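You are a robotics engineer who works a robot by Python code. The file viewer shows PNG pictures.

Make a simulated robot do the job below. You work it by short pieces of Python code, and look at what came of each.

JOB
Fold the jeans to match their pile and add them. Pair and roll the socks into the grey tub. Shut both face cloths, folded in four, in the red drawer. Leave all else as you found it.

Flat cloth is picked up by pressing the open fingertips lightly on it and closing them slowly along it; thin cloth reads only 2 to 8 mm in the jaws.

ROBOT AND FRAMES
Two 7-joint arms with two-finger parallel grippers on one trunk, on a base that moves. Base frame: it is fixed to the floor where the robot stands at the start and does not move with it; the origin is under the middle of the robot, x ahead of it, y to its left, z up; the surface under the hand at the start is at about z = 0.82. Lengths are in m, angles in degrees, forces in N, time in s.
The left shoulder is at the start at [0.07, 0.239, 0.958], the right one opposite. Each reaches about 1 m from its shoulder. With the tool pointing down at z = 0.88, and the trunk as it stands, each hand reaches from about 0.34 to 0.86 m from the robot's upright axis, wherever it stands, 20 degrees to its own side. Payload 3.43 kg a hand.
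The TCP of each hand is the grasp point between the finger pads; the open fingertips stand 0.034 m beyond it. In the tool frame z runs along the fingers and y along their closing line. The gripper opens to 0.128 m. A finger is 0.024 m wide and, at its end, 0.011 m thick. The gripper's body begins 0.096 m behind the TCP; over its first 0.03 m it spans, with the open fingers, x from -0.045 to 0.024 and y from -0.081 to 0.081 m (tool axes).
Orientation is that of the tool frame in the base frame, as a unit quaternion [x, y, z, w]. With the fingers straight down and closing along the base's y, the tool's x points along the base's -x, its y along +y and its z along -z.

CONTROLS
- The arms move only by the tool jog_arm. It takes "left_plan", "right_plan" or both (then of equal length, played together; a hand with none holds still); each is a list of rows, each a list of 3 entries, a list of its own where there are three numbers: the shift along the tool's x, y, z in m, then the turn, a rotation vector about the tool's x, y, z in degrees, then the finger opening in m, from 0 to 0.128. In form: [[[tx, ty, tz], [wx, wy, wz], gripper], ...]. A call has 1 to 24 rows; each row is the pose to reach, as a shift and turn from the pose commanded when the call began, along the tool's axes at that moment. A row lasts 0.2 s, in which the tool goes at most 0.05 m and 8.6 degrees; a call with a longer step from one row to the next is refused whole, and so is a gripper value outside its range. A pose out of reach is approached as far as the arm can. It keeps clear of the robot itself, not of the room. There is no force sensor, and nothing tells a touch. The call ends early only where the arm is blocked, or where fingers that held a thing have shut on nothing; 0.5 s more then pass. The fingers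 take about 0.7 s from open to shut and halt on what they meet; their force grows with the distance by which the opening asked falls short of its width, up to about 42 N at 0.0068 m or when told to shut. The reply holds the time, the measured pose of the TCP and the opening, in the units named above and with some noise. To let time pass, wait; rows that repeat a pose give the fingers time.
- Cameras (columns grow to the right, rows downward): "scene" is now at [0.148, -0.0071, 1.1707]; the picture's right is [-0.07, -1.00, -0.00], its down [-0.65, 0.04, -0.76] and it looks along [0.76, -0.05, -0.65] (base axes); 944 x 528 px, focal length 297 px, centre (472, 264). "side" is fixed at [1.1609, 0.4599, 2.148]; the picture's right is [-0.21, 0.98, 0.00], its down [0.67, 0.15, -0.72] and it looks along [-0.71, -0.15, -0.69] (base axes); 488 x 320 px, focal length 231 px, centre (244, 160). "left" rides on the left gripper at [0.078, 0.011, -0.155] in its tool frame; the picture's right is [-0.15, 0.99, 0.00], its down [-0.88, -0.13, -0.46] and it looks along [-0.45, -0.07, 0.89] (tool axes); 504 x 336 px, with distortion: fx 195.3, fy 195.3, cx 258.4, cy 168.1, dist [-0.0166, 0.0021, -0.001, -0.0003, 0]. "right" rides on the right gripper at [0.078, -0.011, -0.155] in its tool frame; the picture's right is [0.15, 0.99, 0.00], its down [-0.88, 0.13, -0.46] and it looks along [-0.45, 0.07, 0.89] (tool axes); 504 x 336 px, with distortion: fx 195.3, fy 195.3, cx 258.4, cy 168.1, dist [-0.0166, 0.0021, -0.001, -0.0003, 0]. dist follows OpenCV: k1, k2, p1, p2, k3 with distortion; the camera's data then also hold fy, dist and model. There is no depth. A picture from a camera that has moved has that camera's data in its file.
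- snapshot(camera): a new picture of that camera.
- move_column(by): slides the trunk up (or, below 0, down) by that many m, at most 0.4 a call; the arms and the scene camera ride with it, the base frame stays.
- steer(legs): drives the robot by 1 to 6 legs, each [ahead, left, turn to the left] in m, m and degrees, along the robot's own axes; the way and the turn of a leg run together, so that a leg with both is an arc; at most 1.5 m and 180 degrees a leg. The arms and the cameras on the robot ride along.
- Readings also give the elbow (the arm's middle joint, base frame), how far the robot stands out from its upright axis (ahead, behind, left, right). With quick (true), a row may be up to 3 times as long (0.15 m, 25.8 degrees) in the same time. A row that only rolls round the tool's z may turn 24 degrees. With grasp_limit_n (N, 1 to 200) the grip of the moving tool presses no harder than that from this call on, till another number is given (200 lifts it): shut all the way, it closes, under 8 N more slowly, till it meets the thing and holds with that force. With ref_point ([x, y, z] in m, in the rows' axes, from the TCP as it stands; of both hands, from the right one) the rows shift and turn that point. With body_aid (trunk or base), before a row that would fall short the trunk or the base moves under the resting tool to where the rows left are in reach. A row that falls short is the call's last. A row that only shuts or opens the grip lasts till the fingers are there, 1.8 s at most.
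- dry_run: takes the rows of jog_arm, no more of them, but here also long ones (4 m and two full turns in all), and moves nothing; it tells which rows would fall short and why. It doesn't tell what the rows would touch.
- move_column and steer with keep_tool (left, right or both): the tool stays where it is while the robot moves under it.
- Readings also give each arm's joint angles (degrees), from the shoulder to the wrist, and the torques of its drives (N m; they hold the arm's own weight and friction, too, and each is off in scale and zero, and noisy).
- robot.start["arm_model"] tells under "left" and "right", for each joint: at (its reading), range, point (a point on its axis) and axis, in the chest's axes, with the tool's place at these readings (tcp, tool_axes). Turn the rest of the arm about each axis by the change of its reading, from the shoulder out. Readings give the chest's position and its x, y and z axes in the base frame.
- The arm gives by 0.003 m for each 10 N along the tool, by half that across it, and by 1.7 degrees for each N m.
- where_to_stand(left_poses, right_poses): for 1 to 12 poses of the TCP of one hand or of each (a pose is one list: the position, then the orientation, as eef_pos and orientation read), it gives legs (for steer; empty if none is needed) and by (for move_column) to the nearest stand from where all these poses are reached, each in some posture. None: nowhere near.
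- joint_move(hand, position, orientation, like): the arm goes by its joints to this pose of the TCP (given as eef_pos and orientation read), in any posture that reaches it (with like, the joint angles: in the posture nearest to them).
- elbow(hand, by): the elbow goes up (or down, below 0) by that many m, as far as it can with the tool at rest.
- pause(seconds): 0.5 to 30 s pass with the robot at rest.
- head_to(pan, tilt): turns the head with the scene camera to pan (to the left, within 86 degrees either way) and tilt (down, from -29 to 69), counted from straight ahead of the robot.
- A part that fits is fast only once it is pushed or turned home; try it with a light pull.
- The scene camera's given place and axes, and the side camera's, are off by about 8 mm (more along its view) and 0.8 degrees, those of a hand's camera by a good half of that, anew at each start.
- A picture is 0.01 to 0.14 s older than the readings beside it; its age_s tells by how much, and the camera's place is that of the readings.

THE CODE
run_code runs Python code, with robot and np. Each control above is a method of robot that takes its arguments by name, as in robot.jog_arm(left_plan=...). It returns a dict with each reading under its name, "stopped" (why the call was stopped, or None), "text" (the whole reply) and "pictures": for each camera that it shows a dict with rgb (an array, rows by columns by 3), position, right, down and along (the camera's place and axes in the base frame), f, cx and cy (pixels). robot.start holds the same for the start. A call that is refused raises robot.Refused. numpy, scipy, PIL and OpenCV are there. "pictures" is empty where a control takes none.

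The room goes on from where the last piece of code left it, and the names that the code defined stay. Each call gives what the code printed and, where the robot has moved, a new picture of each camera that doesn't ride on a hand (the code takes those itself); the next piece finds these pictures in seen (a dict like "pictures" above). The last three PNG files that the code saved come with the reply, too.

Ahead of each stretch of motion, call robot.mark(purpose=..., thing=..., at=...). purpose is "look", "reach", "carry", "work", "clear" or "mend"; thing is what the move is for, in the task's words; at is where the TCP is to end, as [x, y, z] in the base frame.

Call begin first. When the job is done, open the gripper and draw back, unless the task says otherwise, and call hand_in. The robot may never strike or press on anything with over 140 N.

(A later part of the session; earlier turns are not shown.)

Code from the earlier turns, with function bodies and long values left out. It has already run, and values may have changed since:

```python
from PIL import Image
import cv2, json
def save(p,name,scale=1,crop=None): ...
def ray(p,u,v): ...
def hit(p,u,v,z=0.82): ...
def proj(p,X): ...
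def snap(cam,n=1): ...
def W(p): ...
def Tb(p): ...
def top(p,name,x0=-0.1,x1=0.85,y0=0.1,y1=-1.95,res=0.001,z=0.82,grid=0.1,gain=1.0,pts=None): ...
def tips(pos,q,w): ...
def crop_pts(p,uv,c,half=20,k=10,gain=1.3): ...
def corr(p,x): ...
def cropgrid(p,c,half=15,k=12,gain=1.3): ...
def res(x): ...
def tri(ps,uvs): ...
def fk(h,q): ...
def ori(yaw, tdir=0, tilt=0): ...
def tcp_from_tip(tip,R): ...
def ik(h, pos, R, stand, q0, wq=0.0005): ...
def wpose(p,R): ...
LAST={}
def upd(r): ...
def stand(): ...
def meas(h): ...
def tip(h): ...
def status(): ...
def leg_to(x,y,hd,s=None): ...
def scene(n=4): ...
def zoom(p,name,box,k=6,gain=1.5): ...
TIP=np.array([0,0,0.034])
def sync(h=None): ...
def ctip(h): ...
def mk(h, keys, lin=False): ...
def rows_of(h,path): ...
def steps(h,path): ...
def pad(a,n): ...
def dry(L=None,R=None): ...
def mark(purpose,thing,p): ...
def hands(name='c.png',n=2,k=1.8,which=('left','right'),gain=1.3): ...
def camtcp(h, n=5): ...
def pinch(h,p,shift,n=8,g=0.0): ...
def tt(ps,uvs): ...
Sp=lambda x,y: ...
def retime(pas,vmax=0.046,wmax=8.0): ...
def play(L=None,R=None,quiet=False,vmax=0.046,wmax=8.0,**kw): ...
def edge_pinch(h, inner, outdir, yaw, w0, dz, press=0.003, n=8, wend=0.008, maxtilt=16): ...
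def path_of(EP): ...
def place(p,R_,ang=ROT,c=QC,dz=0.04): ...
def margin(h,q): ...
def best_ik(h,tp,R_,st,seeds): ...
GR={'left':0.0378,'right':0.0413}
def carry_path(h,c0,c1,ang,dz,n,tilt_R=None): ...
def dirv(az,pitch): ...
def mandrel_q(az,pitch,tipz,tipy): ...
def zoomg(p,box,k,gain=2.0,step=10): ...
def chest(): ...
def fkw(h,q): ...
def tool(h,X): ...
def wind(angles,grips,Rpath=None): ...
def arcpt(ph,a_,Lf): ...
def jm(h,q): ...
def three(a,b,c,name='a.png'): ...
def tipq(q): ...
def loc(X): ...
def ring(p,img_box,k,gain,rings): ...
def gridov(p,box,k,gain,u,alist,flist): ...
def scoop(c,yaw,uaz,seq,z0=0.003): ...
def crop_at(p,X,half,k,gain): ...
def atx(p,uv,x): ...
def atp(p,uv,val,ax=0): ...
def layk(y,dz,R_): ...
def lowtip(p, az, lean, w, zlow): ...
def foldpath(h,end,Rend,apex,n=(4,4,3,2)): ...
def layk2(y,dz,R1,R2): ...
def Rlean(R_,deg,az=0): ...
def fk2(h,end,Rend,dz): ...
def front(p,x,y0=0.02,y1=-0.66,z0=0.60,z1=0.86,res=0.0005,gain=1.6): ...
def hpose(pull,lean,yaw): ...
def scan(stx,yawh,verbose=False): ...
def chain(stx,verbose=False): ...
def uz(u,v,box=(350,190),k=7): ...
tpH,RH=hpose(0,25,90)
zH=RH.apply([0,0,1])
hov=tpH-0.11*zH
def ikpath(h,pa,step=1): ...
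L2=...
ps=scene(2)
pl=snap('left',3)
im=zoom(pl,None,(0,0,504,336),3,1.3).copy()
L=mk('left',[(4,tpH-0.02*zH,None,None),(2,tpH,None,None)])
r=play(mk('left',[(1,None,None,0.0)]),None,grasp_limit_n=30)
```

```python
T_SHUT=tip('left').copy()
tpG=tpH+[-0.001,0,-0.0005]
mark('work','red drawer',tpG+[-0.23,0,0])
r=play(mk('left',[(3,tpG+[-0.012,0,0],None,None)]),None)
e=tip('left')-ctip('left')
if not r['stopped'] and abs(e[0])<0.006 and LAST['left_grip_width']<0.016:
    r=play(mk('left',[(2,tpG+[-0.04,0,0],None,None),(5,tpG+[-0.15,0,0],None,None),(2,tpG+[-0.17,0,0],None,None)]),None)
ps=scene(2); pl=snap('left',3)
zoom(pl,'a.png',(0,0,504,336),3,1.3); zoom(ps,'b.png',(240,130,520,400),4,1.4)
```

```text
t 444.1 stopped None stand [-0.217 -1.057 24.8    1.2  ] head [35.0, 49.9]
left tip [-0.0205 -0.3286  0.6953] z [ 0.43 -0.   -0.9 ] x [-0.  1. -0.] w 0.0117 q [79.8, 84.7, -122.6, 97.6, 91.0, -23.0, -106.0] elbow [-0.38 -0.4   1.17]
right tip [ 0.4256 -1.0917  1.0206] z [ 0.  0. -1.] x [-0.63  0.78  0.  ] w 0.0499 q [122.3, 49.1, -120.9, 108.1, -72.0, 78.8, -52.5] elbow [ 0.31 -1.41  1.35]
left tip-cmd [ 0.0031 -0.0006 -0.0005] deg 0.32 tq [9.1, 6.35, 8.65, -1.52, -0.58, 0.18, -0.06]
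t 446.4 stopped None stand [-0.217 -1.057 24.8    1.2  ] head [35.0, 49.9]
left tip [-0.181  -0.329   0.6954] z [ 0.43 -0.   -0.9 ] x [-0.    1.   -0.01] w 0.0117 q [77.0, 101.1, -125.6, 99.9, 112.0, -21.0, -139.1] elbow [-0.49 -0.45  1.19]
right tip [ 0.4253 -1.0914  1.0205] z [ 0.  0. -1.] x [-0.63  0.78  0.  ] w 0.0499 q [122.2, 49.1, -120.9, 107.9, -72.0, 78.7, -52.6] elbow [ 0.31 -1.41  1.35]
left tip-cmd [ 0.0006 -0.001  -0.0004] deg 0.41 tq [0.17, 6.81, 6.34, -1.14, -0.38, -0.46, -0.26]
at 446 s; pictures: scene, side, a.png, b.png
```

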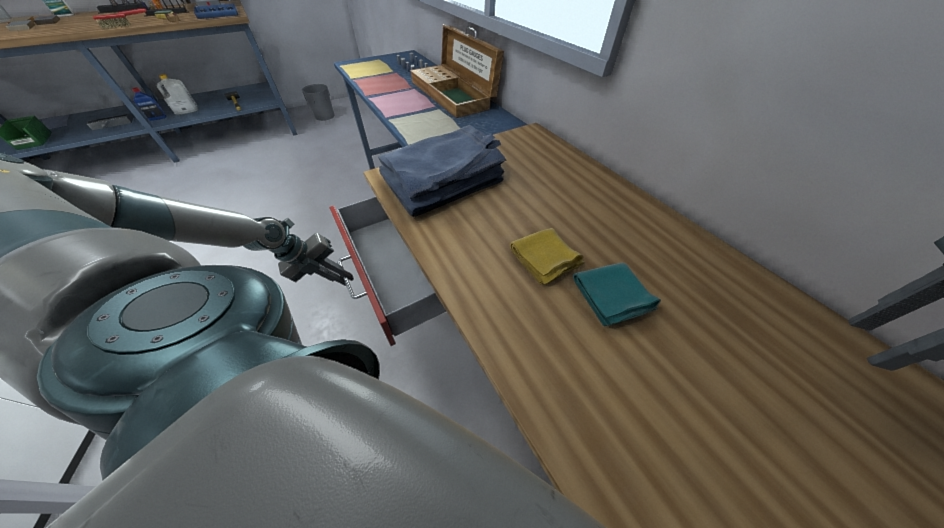

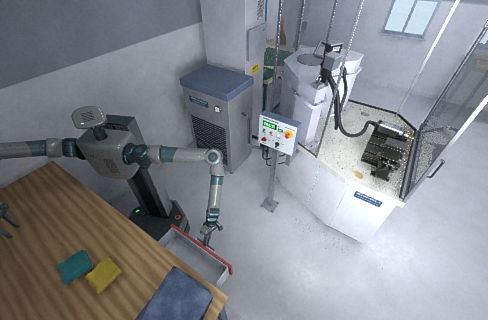

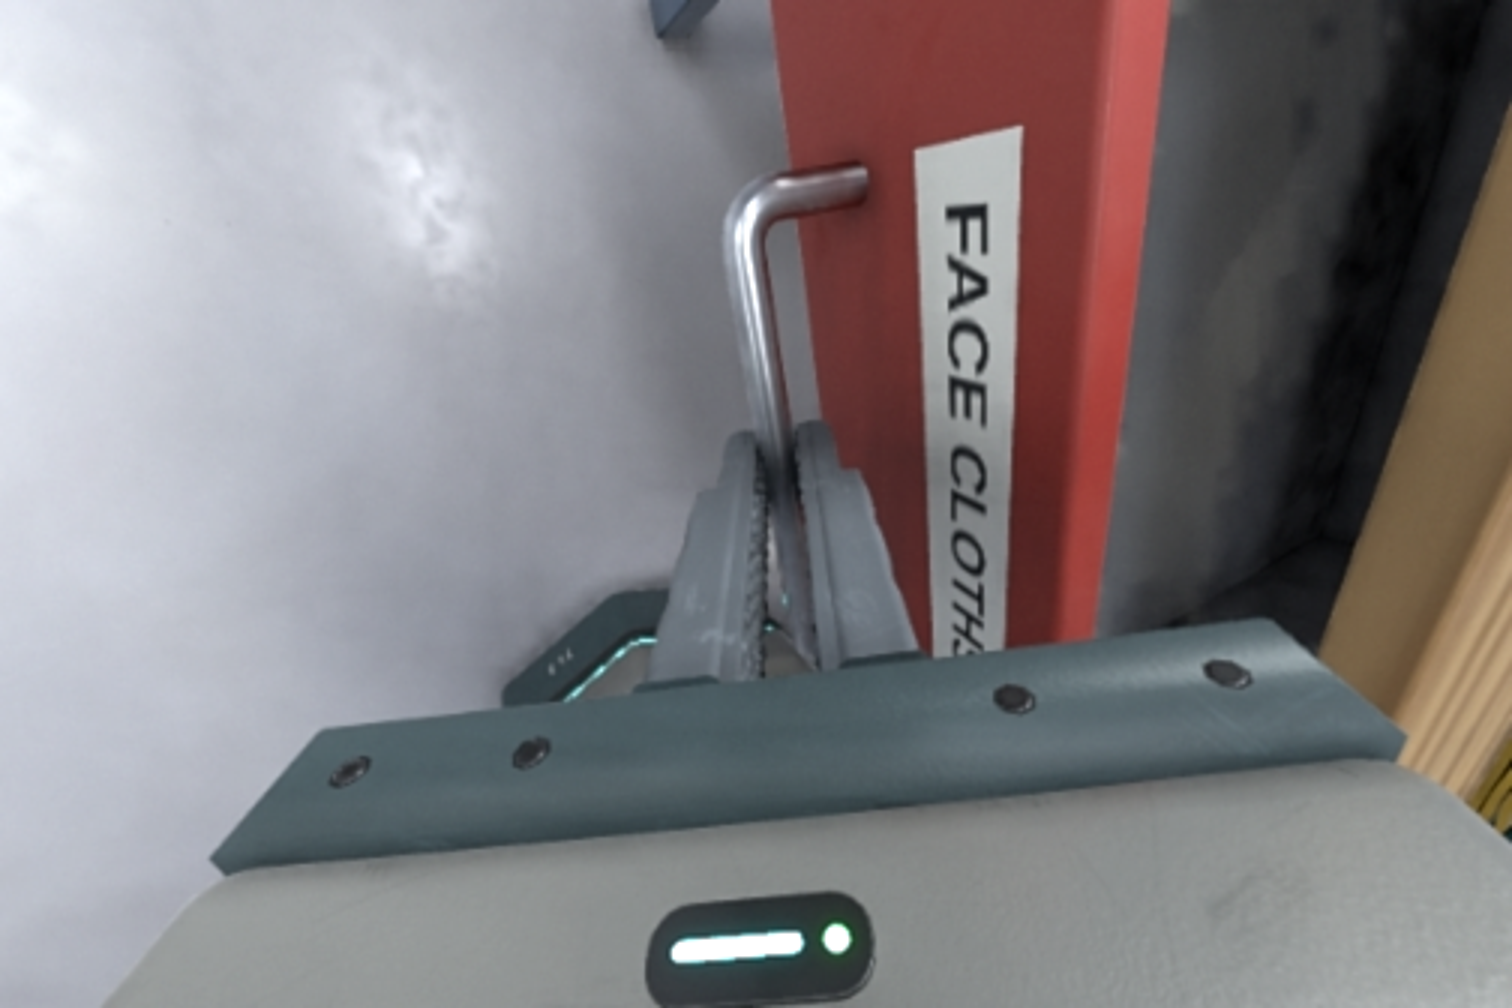

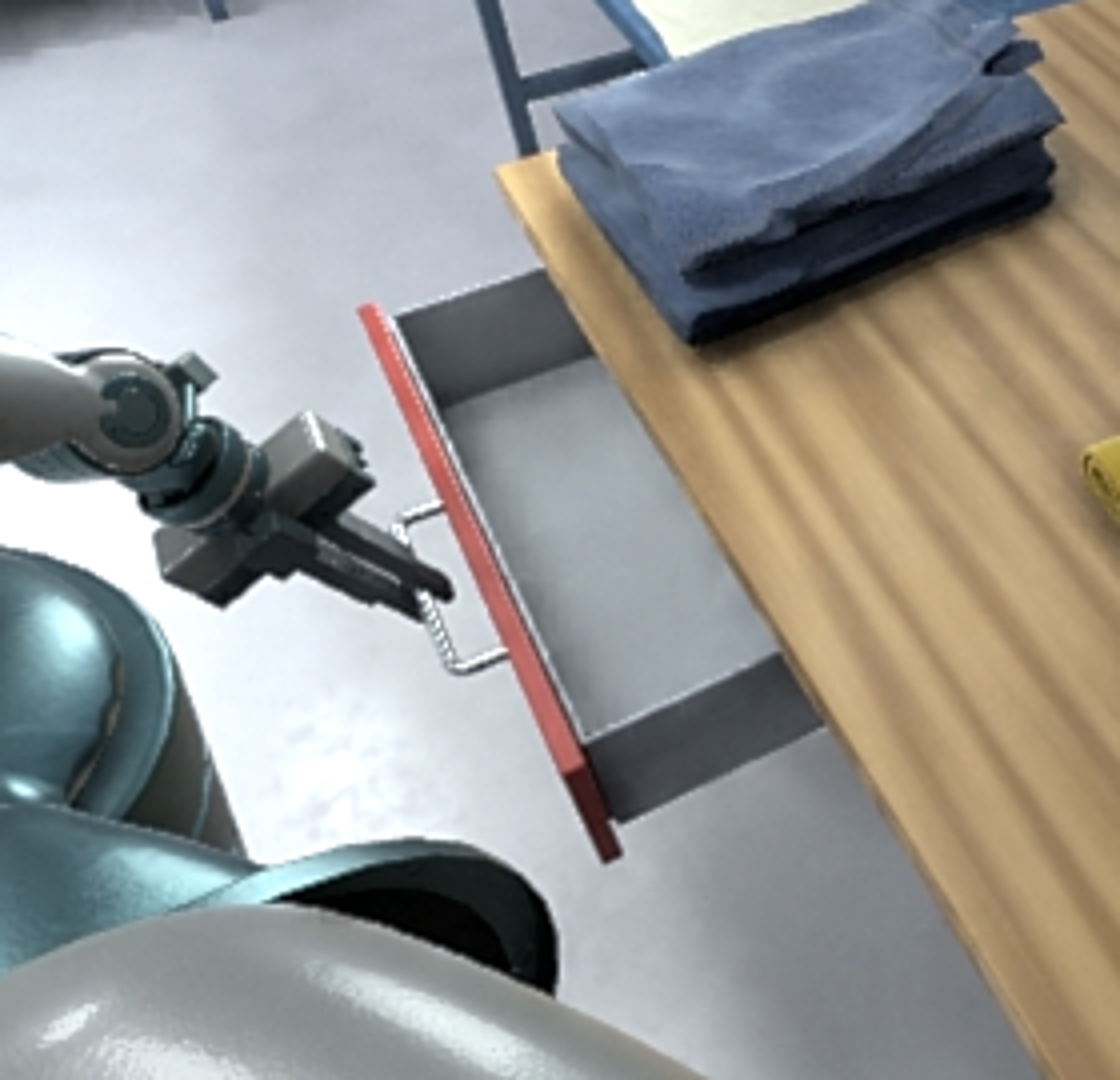

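```python
P_D1s,P_D1l=ps,pl
zoom(pl,'a.png',(350,0,504,230),5,3.5)
for uv in [(1320,540),(1350,400),(1420,130)]:
    for z in (0.675,0.68,0.685): print(uv,z,atp(pl,uz(*uv,box=(0,0),k=3),z,2))
b=(240,130)
xf=0.0205-0.169
print('front top R',atp(ps,uz(562,772,b,4),xf,0),'front bot R',atp(ps,uz(603,863,b,4),xf,0),'front top L',atp(ps,uz(358,308,b,4),xf,0))
for xi in (xf+0.018,xf+0.022):
    print('wall top R',atp(ps,uz(584,740,b,4),xi,0),'wall bot R',atp(ps,uz(620,822,b,4),xi,0),'wall top L',atp(ps,uz(394,318,b,4),xi,0),'floor L',atp(ps,uz(440,410,b,4),xi,0))
print('hand: front top outer',atp(pl,uz(1105,130,(0,0),3),xf,0), 'inner',atp(pl,uz(1158,130,(0,0),3),0.783,2))
```

```text
(1320, 540) 0.675 [ 0.2938 -0.5553  0.675 ]
(1320, 540) 0.68 [ 0.2798 -0.5474  0.68  ]
(1320, 540) 0.685 [ 0.2659 -0.5396  0.685 ]
(1350, 400) 0.675 [ 0.2693 -0.4287  0.675 ]
(1350, 400) 0.68 [ 0.256  -0.4241  0.68  ]
(1350, 400) 0.685 [ 0.2427 -0.4195  0.685 ]
(1420, 130) 0.675 [ 0.2533 -0.2624  0.675 ]
(1420, 130) 0.68 [ 0.2404 -0.2621  0.68  ]
(1420, 130) 0.685 [ 0.2274 -0.2617  0.685 ]
front top R [-0.1485 -0.4278  0.5661] front bot R [-0.1485 -0.4802  0.4994] front top L [-0.1485  0.2127  0.5786]
wall top R [-0.1305 -0.6485  0.9236] wall bot R [-0.1305 -0.6732  0.8846] wall top L [-0.1305 -0.448   1.0271] floor L [-0.1305 -0.5754  1.0712]
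wall top R [-0.1265 -0.5093  0.7158] wall bot R [-0.1265 -0.5447  0.6598] wall top L [-0.1265 -0.2214  0.8644] floor L [-0.1265 -0.4044  0.9277]
hand: front top outer [-0.1485 -0.2462  0.7874] inner [-0.1283 -0.2472  0.783 ]
at 446 s; pictures: a.png
```

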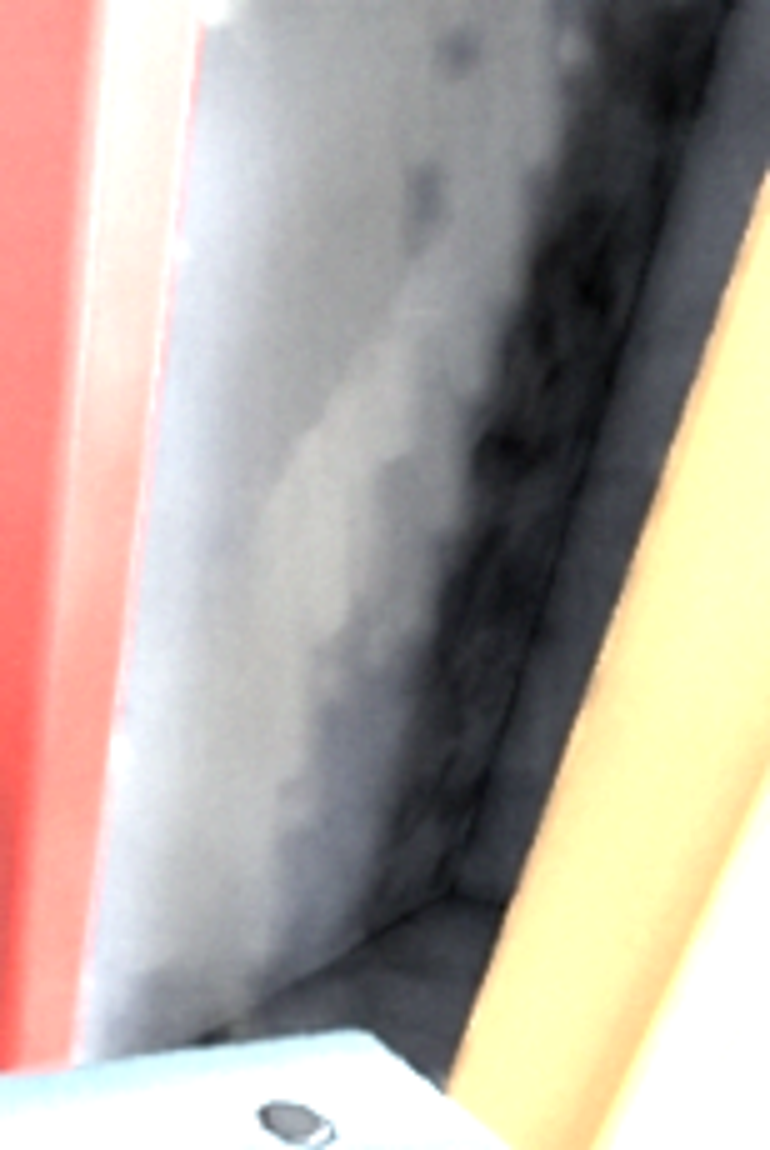

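```python
r=play(mk('left',[(4,tpG+[-0.225,0,0],None,None),(3,tpG+[-0.25,0,0],None,None)]),None)
ps=scene(3); pl=snap('left',2); pd=snap('side',4)
P_D2s,P_D2l,P_D2d=ps,pl,pd
zoom(ps,'a.png',(240,170,520,400),5,1.4); zoom(pd,'b.png',(140,190,260,310),8,1.0)
top(ps,'c.png',x0=0.1,x1=0.55,y0=-0.45,y1=-0.98,res=0.0005,z=0.835,grid=0.05,gain=1.4)
```

```text
t 448.3 stopped None stand [-0.217 -1.057 24.8    1.199] head [35.0, 49.9]
left tip [-0.2602 -0.3291  0.6956] z [ 0.43 -0.01 -0.9 ] x [-0.    1.   -0.01] w 0.0117 q [84.7, 110.1, -132.1, 97.3, 119.7, -26.5, -155.2] elbow [-0.54 -0.49  1.19]
right tip [ 0.4256 -1.0913  1.0203] z [ 0.  0. -1.] x [-0.63  0.78  0.  ] w 0.0499 q [122.2, 49.0, -120.8, 107.8, -71.9, 78.8, -52.6] elbow [ 0.31 -1.41  1.35]
left tip-cmd [ 0.0014 -0.0011 -0.0003] deg 0.54 tq [-3.3, 4.11, 6.86, -1.3, -0.53, -0.19, -0.19]
at 448 s; pictures: scene, side, a.png, b.png, c.png
```

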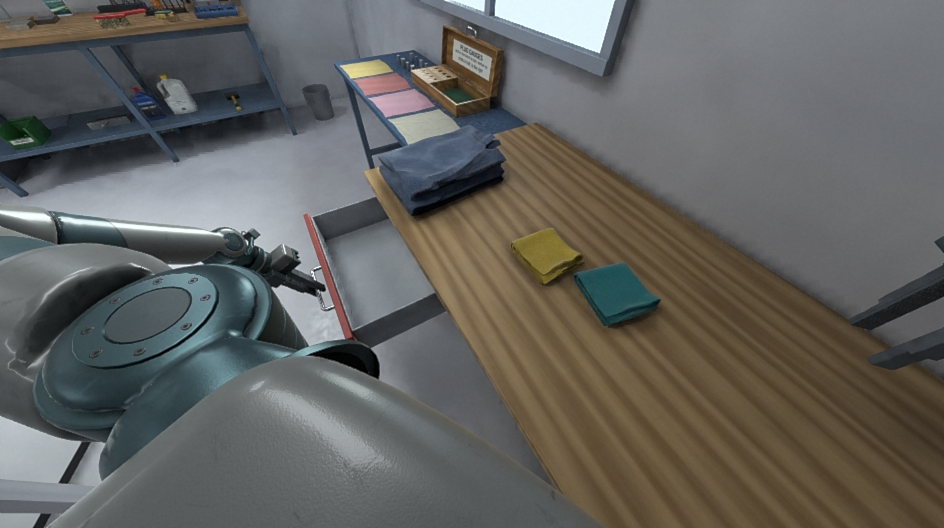

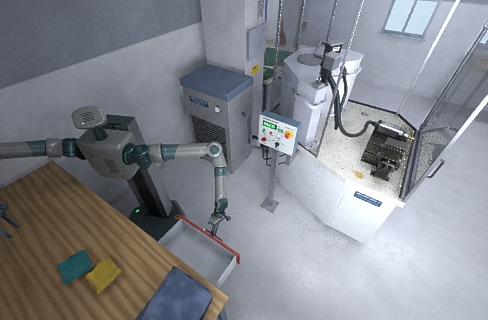

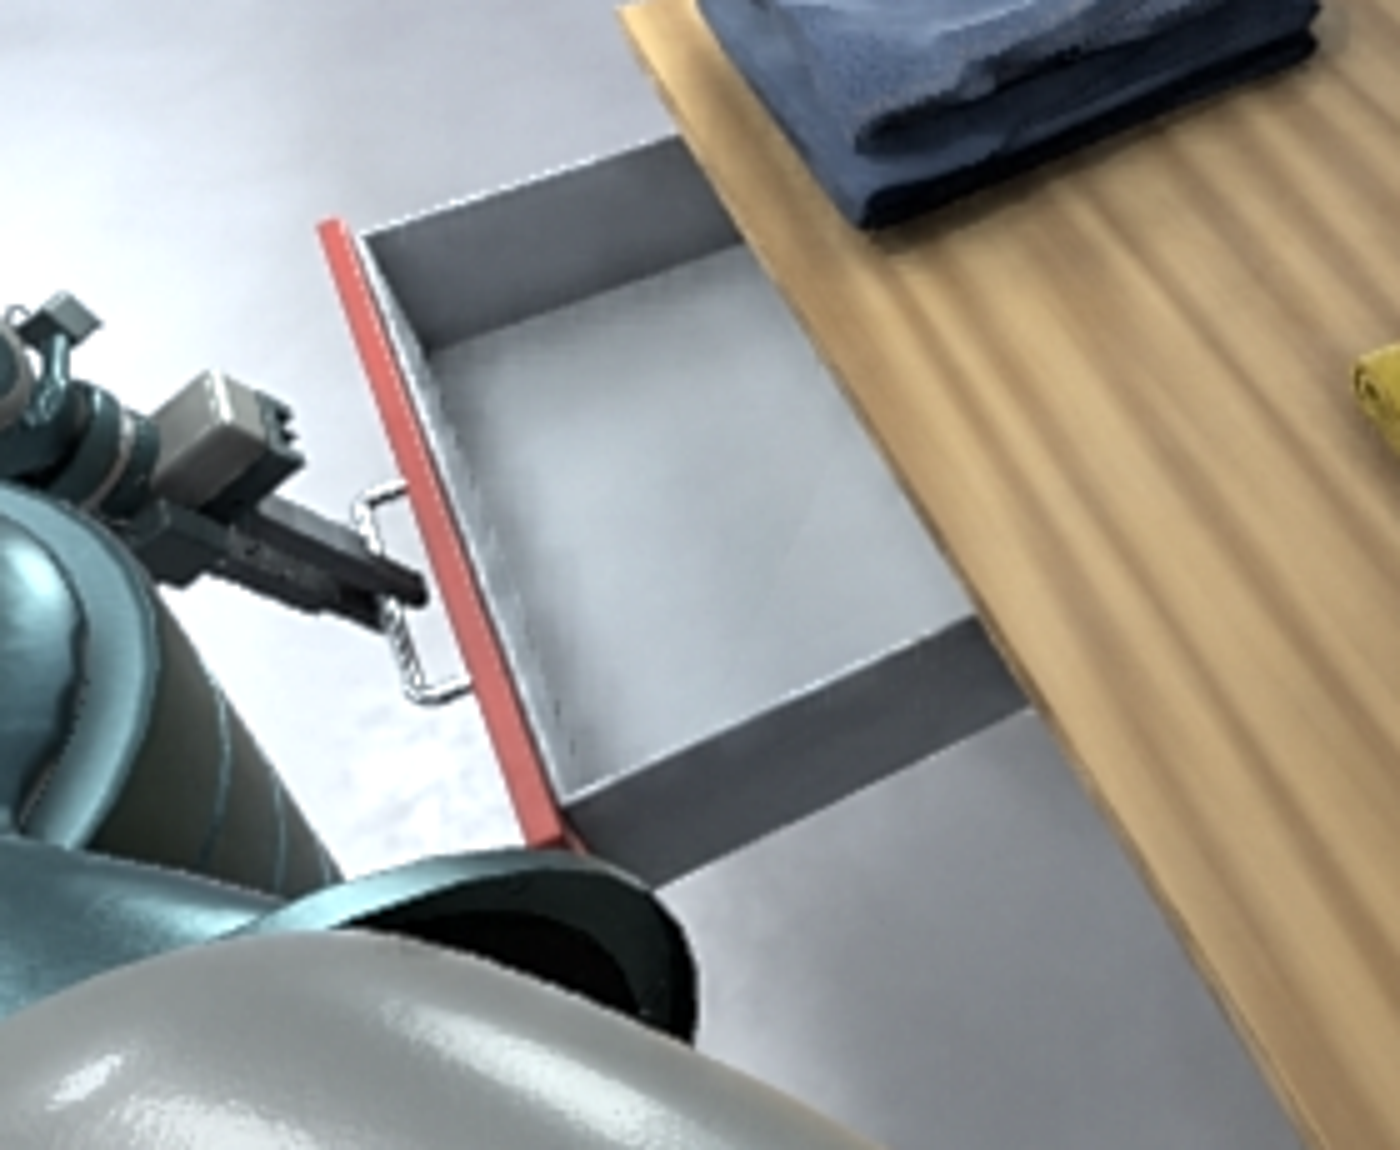

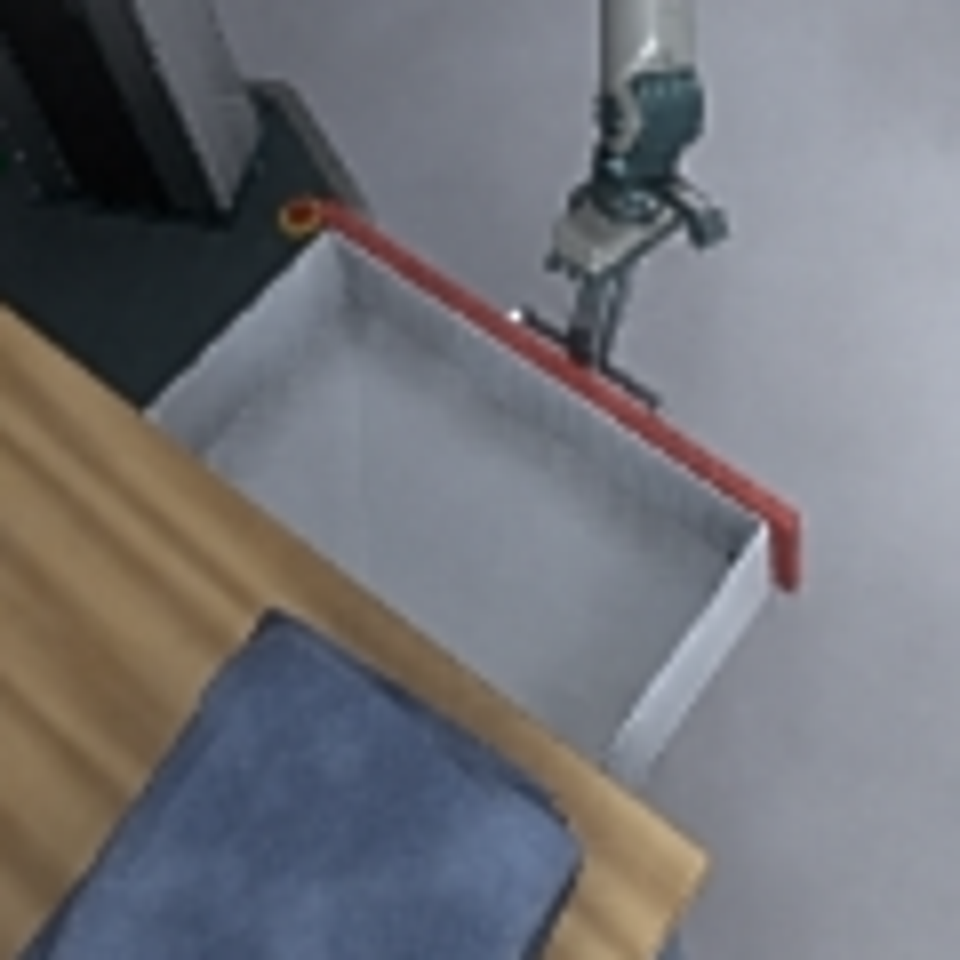

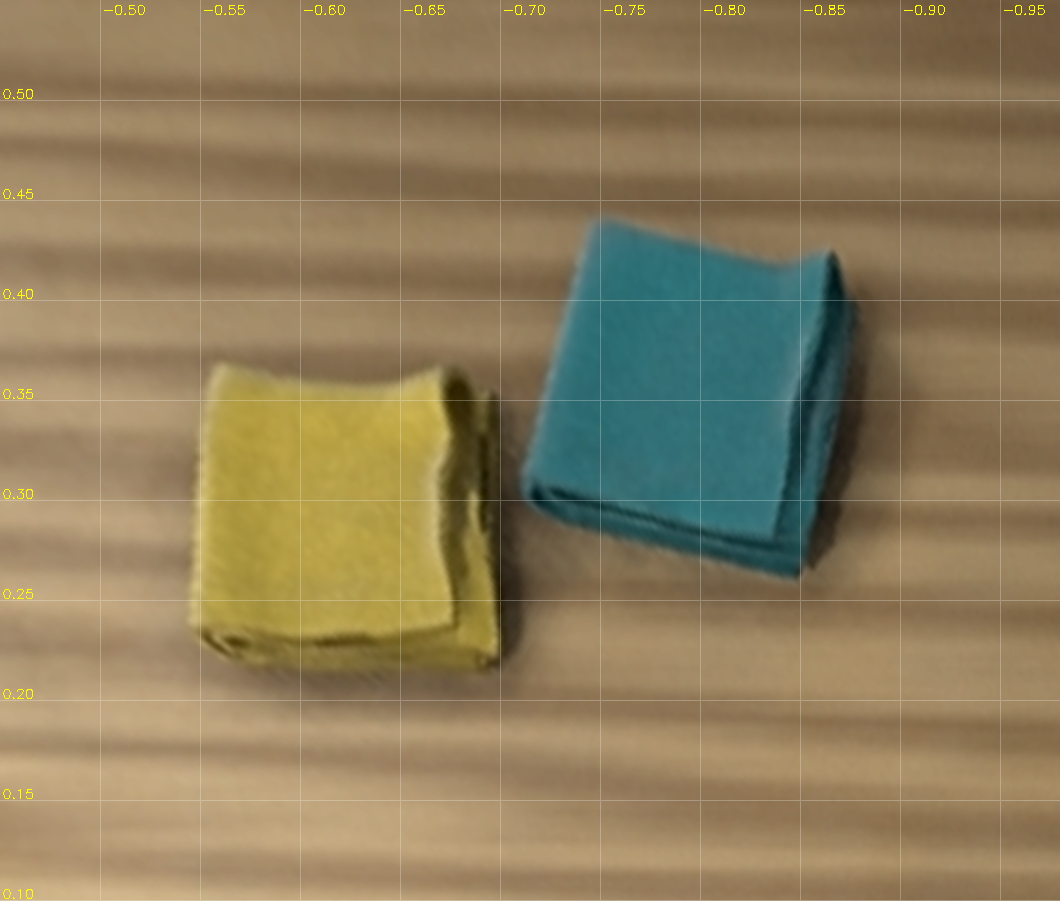

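```python
b=(240,170)
for z in (0.755,0.76,0.765,0.77,0.775,0.78):
    A=atp(ps,uz(364,238,b,5),z,2);B=atp(ps,uz(565,799,b,5),z,2);A2=atp(ps,uz(678,135,b,5),z,2);B2=atp(ps,uz(972,615,b,5),z,2)
    print(z,A,A2,B,B2,(A[1]+B[1])/2)
for y in (-0.11,-0.115,-0.12):
    print(y,atp(ps,uz(430,352,b,5),y,1),atp(ps,uz(745,242,b,5),y,1))
for y in (-0.54,-0.545,-0.55): print('R bottom',y,atp(ps,uz(1030,707,b,5),y,1),atp(ps,uz(660,887,b,5),y,1))
print('front top',atp(ps,uz(328,222,b,5),0.786,2),atp(ps,uz(545,842,b,5),0.786,2))
```

```text
0.755 [-0.2063 -0.0697  0.755 ] [ 0.0056 -0.0668  0.755 ] [-0.209  -0.5351  0.755 ] [ 0.0051 -0.5371  0.755 ] -0.3024327719770232
0.76 [-0.2058 -0.0767  0.76  ] [ 0.0045 -0.0737  0.76  ] [-0.2085 -0.5385  0.76  ] [ 0.004  -0.5405  0.76  ] -0.30759707195278063
0.765 [-0.2053 -0.0837  0.765 ] [ 0.0033 -0.0807  0.765 ] [-0.2079 -0.5418  0.765 ] [ 0.0029 -0.5438  0.765 ] -0.31276137192853787
0.77 [-0.2047 -0.0906  0.77  ] [ 0.0022 -0.0877  0.77  ] [-0.2074 -0.5452  0.77  ] [ 0.0017 -0.5471  0.77  ] -0.3179256719042953
0.775 [-0.2042 -0.0976  0.775 ] [ 0.0011 -0.0947  0.775 ] [-0.2069 -0.5486  0.775 ] [ 0.0006 -0.5505  0.775 ] -0.3230899718800528
0.78 [-0.2037 -0.1046  0.78  ] [-0.     -0.1017  0.78  ] [-0.2063 -0.5519  0.78  ] [-0.0005 -0.5538  0.78  ] -0.32825427185581
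-0.11 [-0.2    -0.11    0.6819] [ 0.0228 -0.11    0.6819]
-0.115 [-0.1997 -0.115   0.6861] [ 0.0219 -0.115   0.6861]
-0.12 [-0.1993 -0.12    0.6902] [ 0.0209 -0.12    0.6903]
R bottom -0.54 [ 0.0304 -0.54    0.6457] [-0.1918 -0.54    0.6475]
R bottom -0.545 [ 0.0284 -0.545   0.6545] [-0.1912 -0.545   0.6563]
R bottom -0.55 [ 0.0264 -0.55    0.6633] [-0.1905 -0.55    0.6651]
front top [-0.2193 -0.0861  0.786 ] [-0.2194 -0.5724  0.786 ]
at 448 s; pictures: none, as the robot has not moved
```

```python
ZF=0.6775
T_OPEN=ctip('left').copy()
EPY=edge_pinch('left',(0.295,-0.594),88,178,0.060,0.011,press=0.001,n=8,wend=0.018,maxtilt=20)
for e in EPY: print(e[0],round(e[2],3))
hovY=EPY[0][0]+[0,0.004,0.055]
L0=mk('left',[(1,None,None,0.034)])
g0=GR['left']; GR['left']=0.034
L1=mk('left',[(3,T_OPEN-0.075*zH,None,0.034),(3,[-0.265,-0.36,0.865],ori(103,0,20),0.04),(6,[-0.02,-0.48,0.925],ori(140,-30,8),0.052),(5,[0.22,-0.55,0.915],ori(172,-92,8),0.06),(3,hovY,EPY[0][1],0.06)])
GR['left']=g0
dry(L1,None); ikpath('left',L1,2)
```

```text
[ 0.296  -0.5644  0.825 ] 0.06
[ 0.2959 -0.567   0.825 ] 0.055
[ 0.2958 -0.5697  0.8251] 0.05
[ 0.2958 -0.5723  0.8252] 0.044
[ 0.2957 -0.575   0.8253] 0.039
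[ 0.2956 -0.5777  0.8255] 0.034
[ 0.2955 -0.5803  0.8256] 0.028
[ 0.2954 -0.583   0.8259] 0.023
[ 0.2953 -0.5855  0.8265] 0.0
left max step [0.056 6.698] rows 20
every row is in reach
0 [-0.279 -0.328  0.715] [  83.  113. -128.   98.  118.  -30. -155.] 17 0.0 [-0.56 -0.5   1.2 ]
2 [-0.293 -0.328  0.764] [  78.  118. -118.  101.  117.  -36. -153.] 19 0.0 [-0.58 -0.53  1.22]
4 [-0.279 -0.346  0.837] [  67.  122. -101.  111.  110.  -42. -131.] 25 0.0 [-0.59 -0.54  1.27]
6 [-0.243 -0.376  0.881] [  60.  122.  -89.  120.  103.  -46. -104.] 24 0.0 [-0.57 -0.54  1.3 ]
8 [-0.165 -0.418  0.907] [ 56. 114. -75. 128.  94. -57. -69.] 16 0.0 [-0.53 -0.49  1.29]
10 [-0.067 -0.462  0.923] [ 59.  96. -63. 130.  91. -76. -37.] 14 0.0 [-0.44 -0.42  1.22]
12 [ 0.028 -0.497  0.925] [ 64.  77. -62. 124.  90. -89. -13.] 20 0.0 [-0.32 -0.39  1.16]
14 [ 0.133 -0.529  0.921] [ 69.  59. -64. 111.  88. -97.   5.] 18 0.0 [-0.19 -0.39  1.13]
16 [ 0.22  -0.55   0.915] [ 73.  46. -66.  96.  87. -99.  15.] 16 0.0 [-0.1  -0.42  1.12]
18 [ 0.276 -0.559  0.895] [ 73.  39. -68.  85.  84. -98.  15.] 17 0.0 [-0.05 -0.45  1.11]
19 [ 0.296 -0.56   0.88 ] [ 73.  36. -68.  80.  83. -97.  15.] 18 0.0 [-0.03 -0.46  1.1 ]
at 448 s; pictures: scene, side
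```

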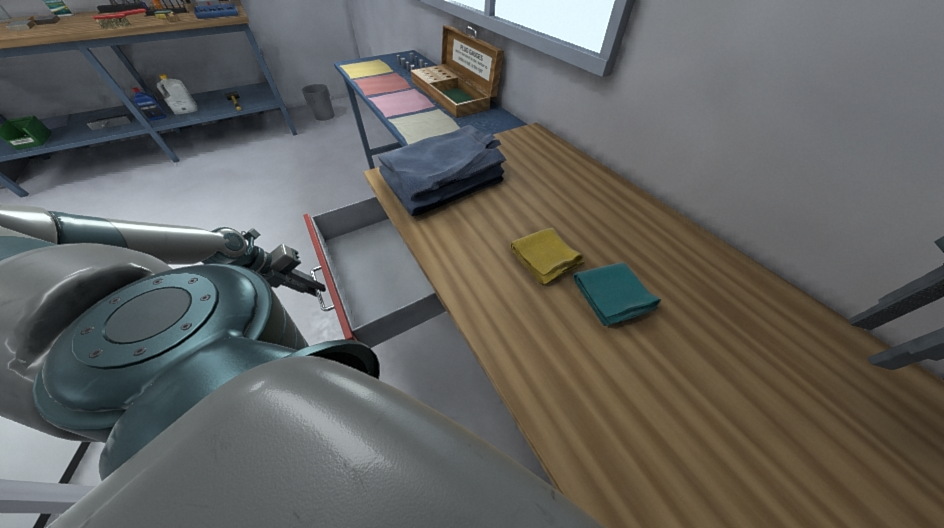

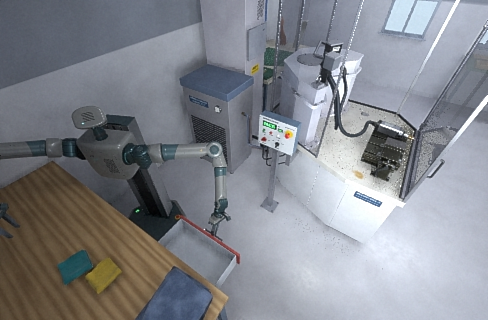

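```python
mark('clear','red drawer handle',T_OPEN-0.075*zH)
play(L0,None,quiet=True,grasp_limit_n=200)
mark('reach','yellow face cloth',EPY[0][0])
play(L1,None)
ps=scene(2); pl=snap('left',3)
im=zoom(pl,None,(0,0,504,336),3,1.3).copy()
M,R_,w=EPY[0]
for sy in (1,-1):
  for d in (0,0.011):
    for sx in (1,-1):
        p=M+R_.apply([sx*0.012,sy*(w/2+d),0]); uv=proj(pl,W(np.array([p])))[0][0]; cv2.circle(im,tuple(int(x) for x in (uv+0.5)*3),4,(255,0,0),1)
Image.fromarray(im).save('a.png')
top(pl,'b.png',x0=0.15,x1=0.45,y0=-0.45,y1=-0.75,res=0.0004,z=0.832,grid=0.02,gain=1.3)
```

```text
t 455.0 stopped None stand [-0.217 -1.057 24.8    1.2  ] head [35.0, 49.9]
left tip [ 0.2954 -0.561   0.8788] z [-0.01 -0.16 -0.99] x [-1.    0.04  0.  ] w 0.0597 q [71.5, 36.1, -65.9, 82.3, 81.9, -98.0, 16.0] elbow [-0.03 -0.46  1.1 ]
right tip [ 0.4259 -1.0924  1.02  ] z [-0.  0. -1.] x [-0.63  0.78  0.  ] w 0.0499 q [122.4, 49.2, -120.9, 108.3, -72.1, 78.8, -52.3] elbow [ 0.31 -1.41  1.35]
left tip-cmd [-0.0006 -0.0007 -0.0011] deg 0.24 tq [25.17, 3.37, 10.77, 1.94, 0.08, 0.17, 0.02]
at 455 s; pictures: scene, side, a.png, b.png
```

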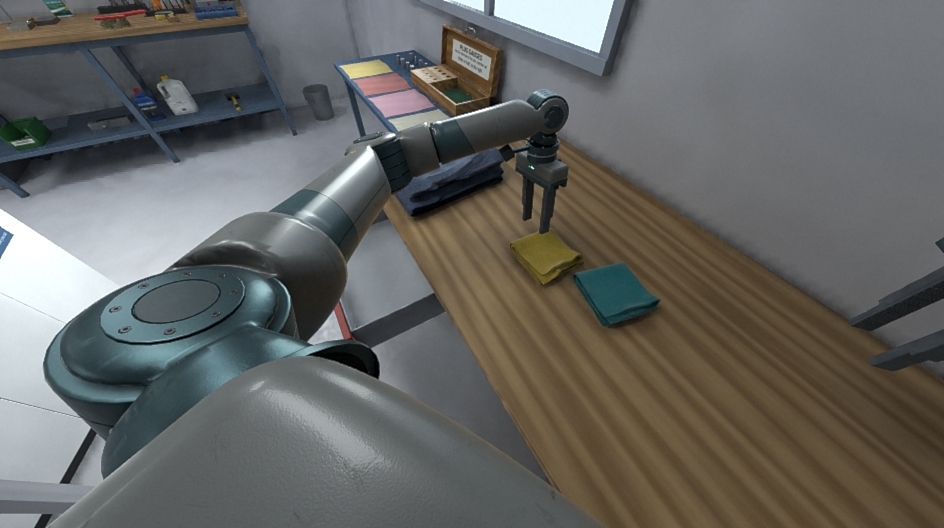

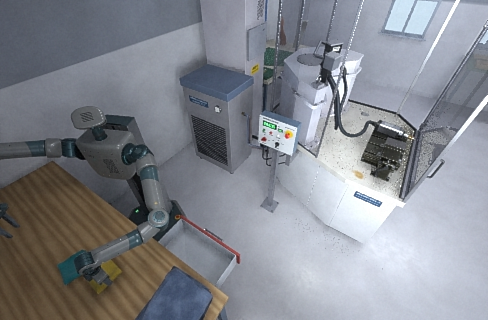

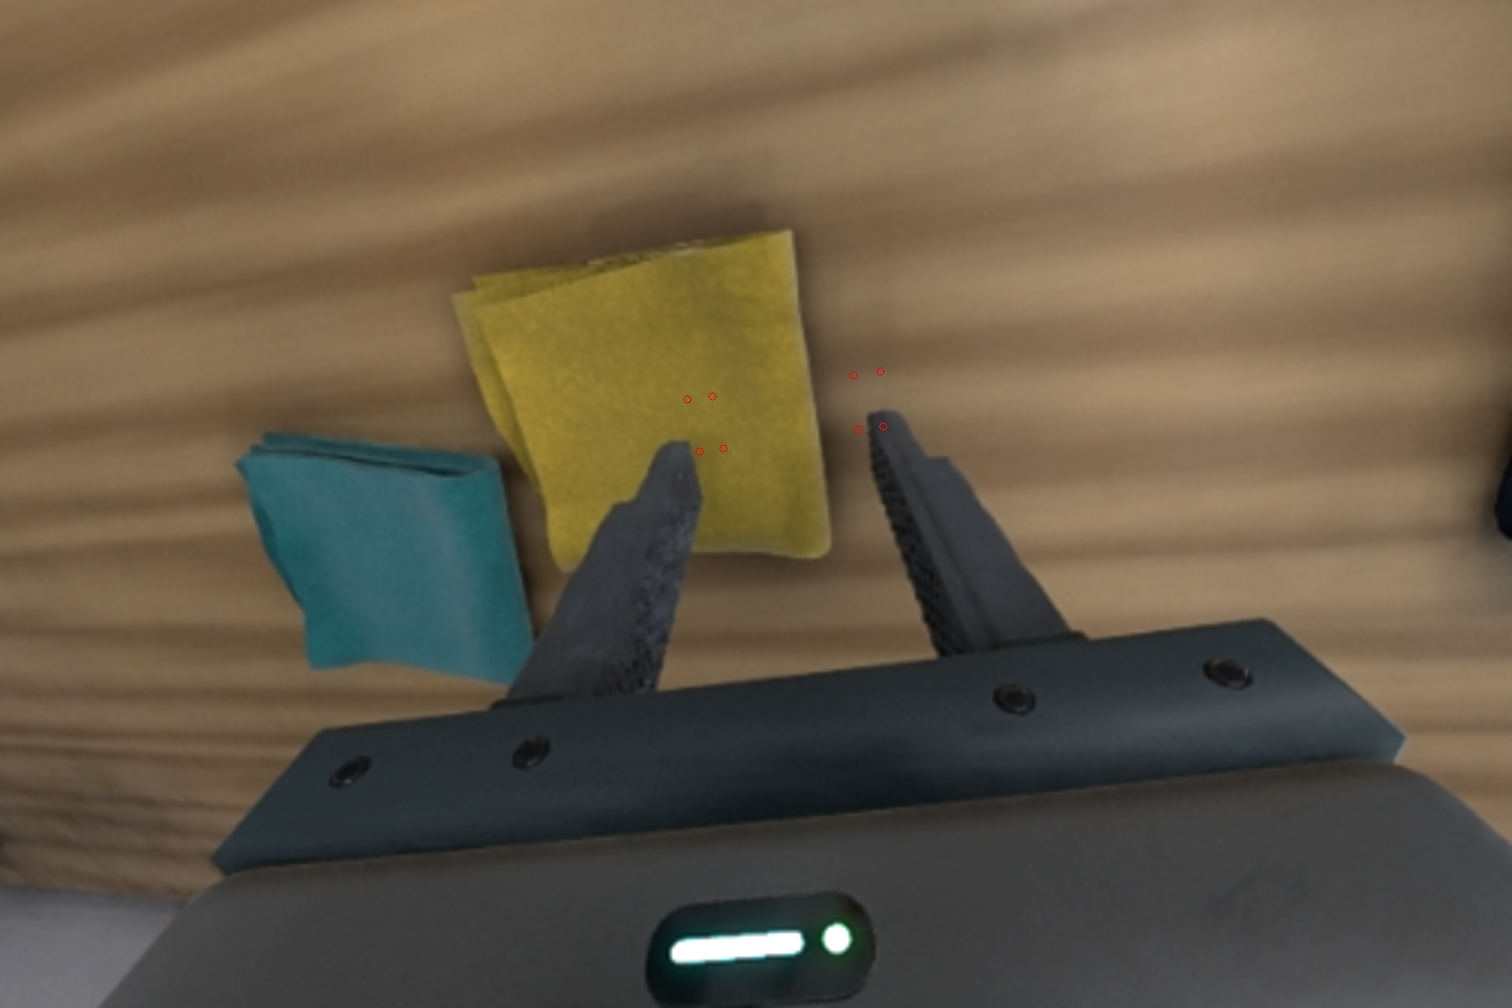

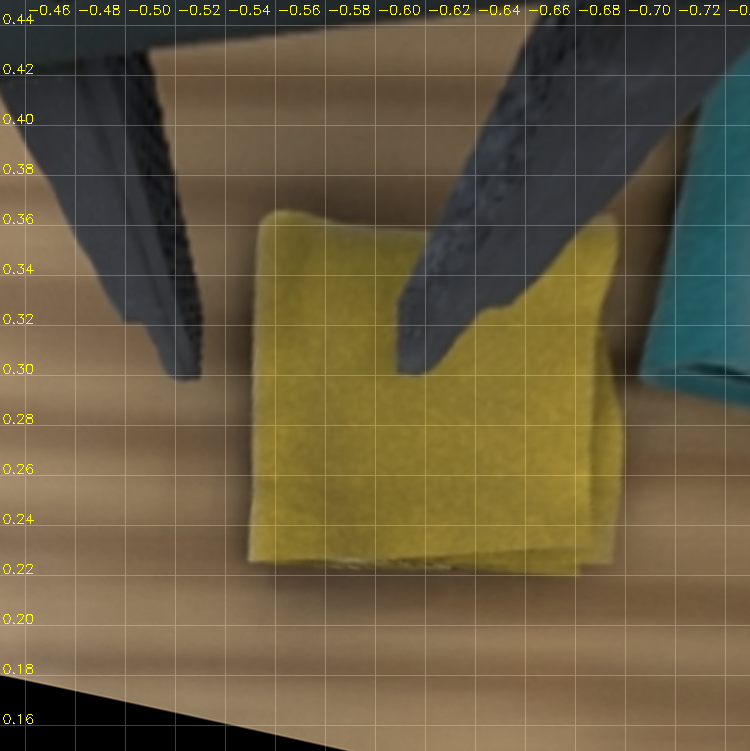

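```python
M,R_,w=EPY[0]
play(mk('left',[(2,M+[0,0.001,0.015],None,None),(2,M,None,None)]),None)
e=tip('left')-ctip('left')
if e[2]<0.004:
    play(path_of(EPY[1:]+[EPY[-1]]),None)
ps=scene(2); pl=snap('left',3)
zoom(pl,'a.png',(100,20,400,260),4,1.5); zoom(ps,'b.png',(460,150,680,340),5,1.5)
```

```text
t 456.1 stopped None stand [-0.217 -1.057 24.8    1.2  ] head [35.0, 49.9]
left tip [ 0.2956 -0.5647  0.827 ] z [-0.01 -0.16 -0.99] x [-1.    0.04  0.  ] w 0.0597 q [67.4, 35.4, -66.8, 80.8, 79.0, -93.9, 14.4] elbow [-0.04 -0.46  1.07]
right tip [ 0.4258 -1.0926  1.0202] z [ 0.  0. -1.] x [-0.63  0.78  0.  ] w 0.0499 q [122.3, 49.2, -120.9, 108.3, -72.1, 78.7, -52.3] elbow [ 0.31 -1.41  1.35]
left tip-cmd [-0.0004 -0.0003  0.0021] deg 0.21 tq [21.73, 3.17, 8.28, 1.61, 0.12, 0.05, -0.02]
t 458.7 stopped None stand [-0.217 -1.057 24.8    1.2  ] head [35.0, 49.9]
left tip [ 0.2957 -0.5853  0.8319] z [-0.01 -0.34 -0.94] x [-1.    0.04 -0.  ] w 0.0086 q [65.3, 35.1, -62.5, 76.4, 87.1, -93.4, 9.8] elbow [-0.04 -0.46  1.06]
right tip [ 0.4257 -1.0929  1.0201] z [ 0.  0. -1.] x [-0.63  0.78  0.  ] w 0.0499 q [122.3, 49.1, -120.9, 108.2, -72.1, 78.7, -52.4] elbow [ 0.31 -1.41  1.35]
left tip-cmd [0.0004 0.0003 0.0054] deg 0.28 tq [18.22, 3.12, 5.54, 1.54, -0.13, 0.15, 0.05]
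at 459 s; pictures: scene, side, a.png, b.png
```

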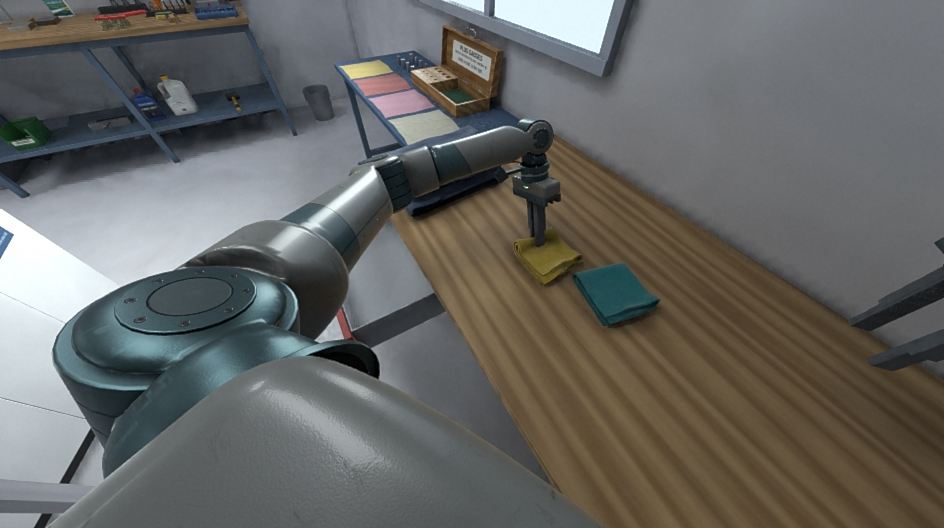

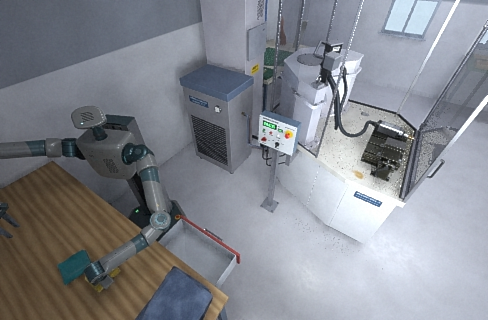

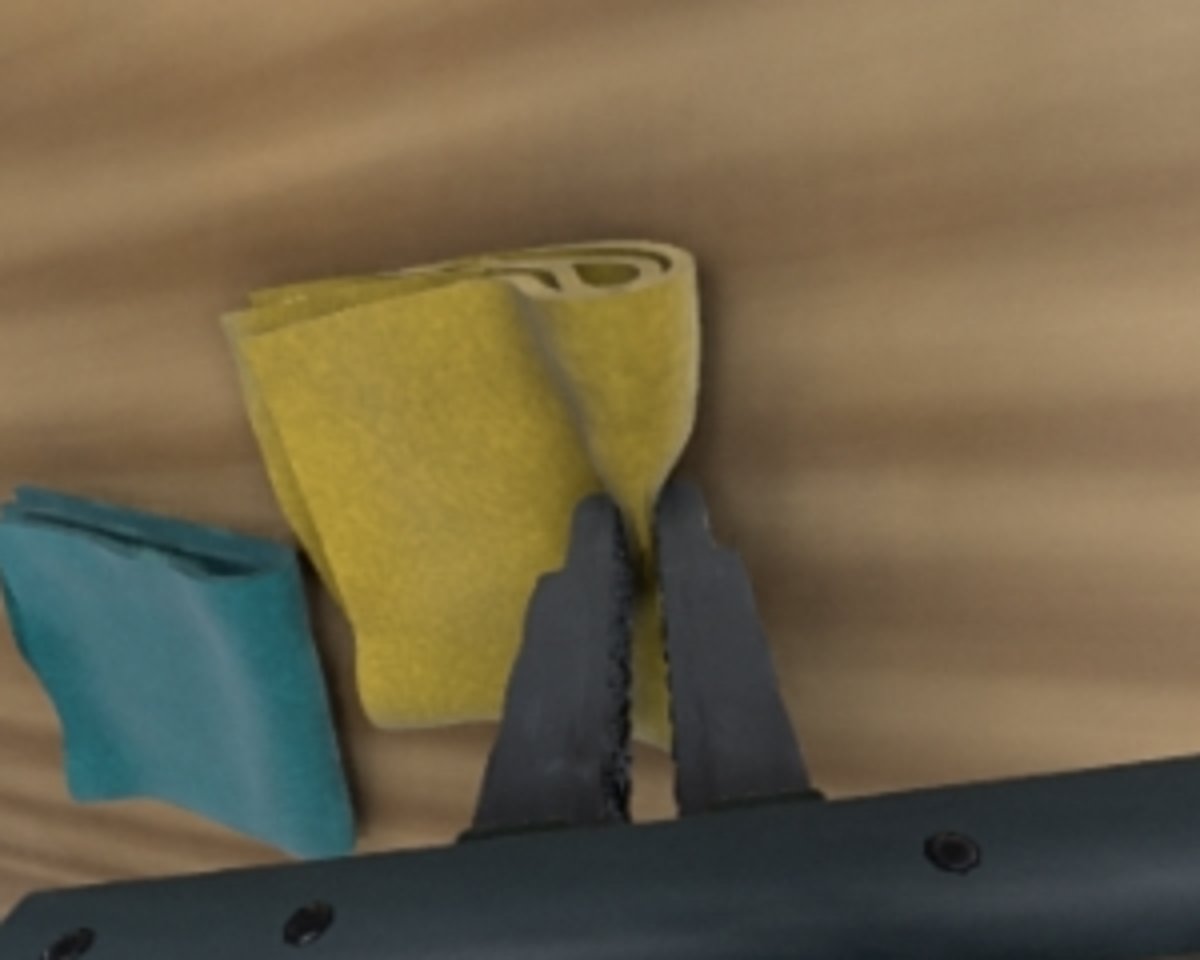

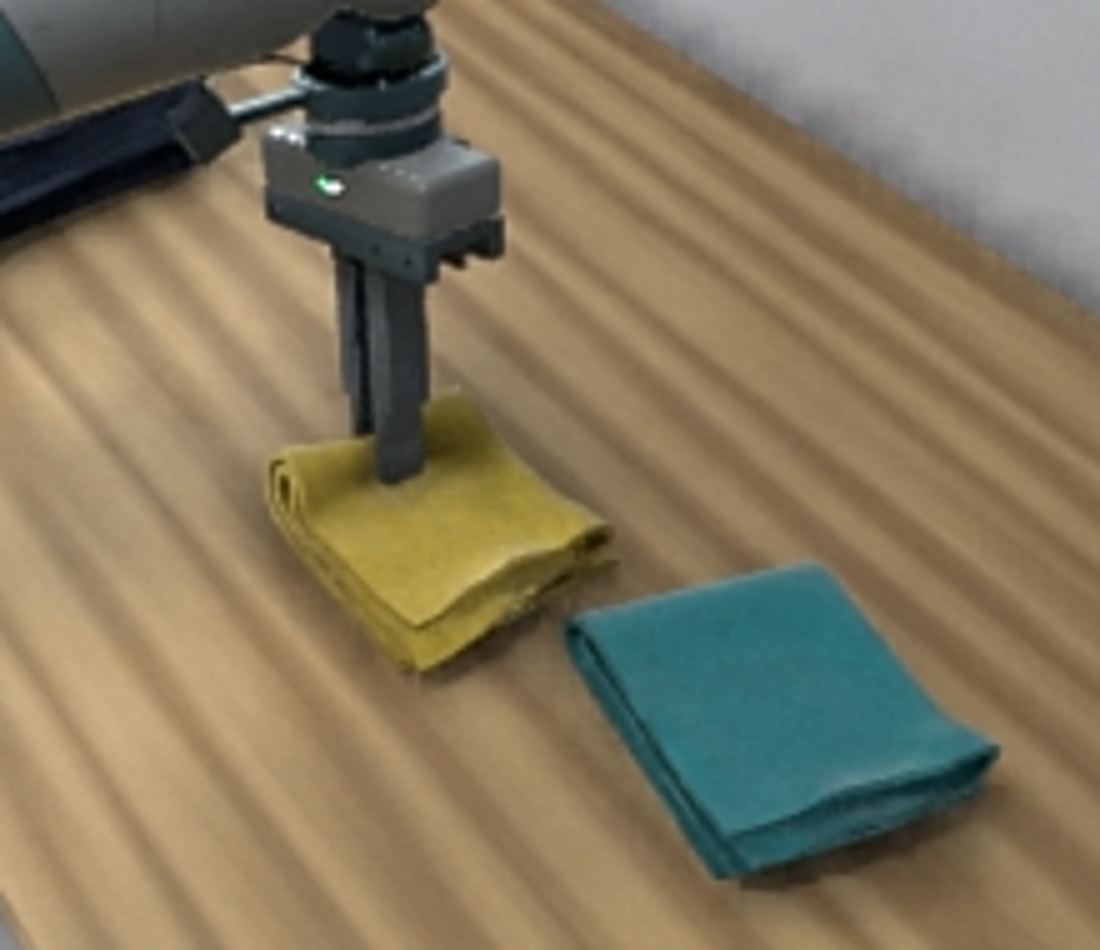

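```python
mark('carry','yellow face cloth',[-0.105,-0.41,ZF+0.014])
L=mk('left',[(3,[0.295,-0.59,0.865],None,0.0),(3,[0.28,-0.585,0.93],None,0.0),(4,[0.17,-0.55,0.975],ori(180,-90,20),0.0)])
play(L,None)
ps=scene(2); pl=snap('left',3); pd=snap('side',3)
zoom(pl,'a.png',(100,20,400,260),4,1.5); zoom(ps,'b.png',(380,80,680,340),4,1.5); zoom(pd,'c.png',(60,200,200,310),7,1.2)
```

```text
t 461.3 stopped None stand [-0.217 -1.057 24.8    1.199] head [35.0, 49.9]
left tip [ 0.1699 -0.55    0.9744] z [-0.   -0.34 -0.94] x [-1.    0.01  0.  ] w 0.0082 q [69.9, 52.8, -55.2, 99.3, 100.3, -103.4, 21.6] elbow [-0.15 -0.4   1.12]
right tip [ 0.4258 -1.092   1.0202] z [ 0.  0. -1.] x [-0.63  0.78  0.  ] w 0.0499 q [122.3, 49.1, -120.8, 108.2, -72.0, 78.8, -52.4] elbow [ 0.31 -1.41  1.35]
left tip-cmd [-0.0001  0.     -0.0006] deg 0.33 tq [21.62, 5.02, 10.17, 0.51, 0.44, 0.09, 0.1]
at 463 s; pictures: scene, side, a.png, b.png, c.png
```

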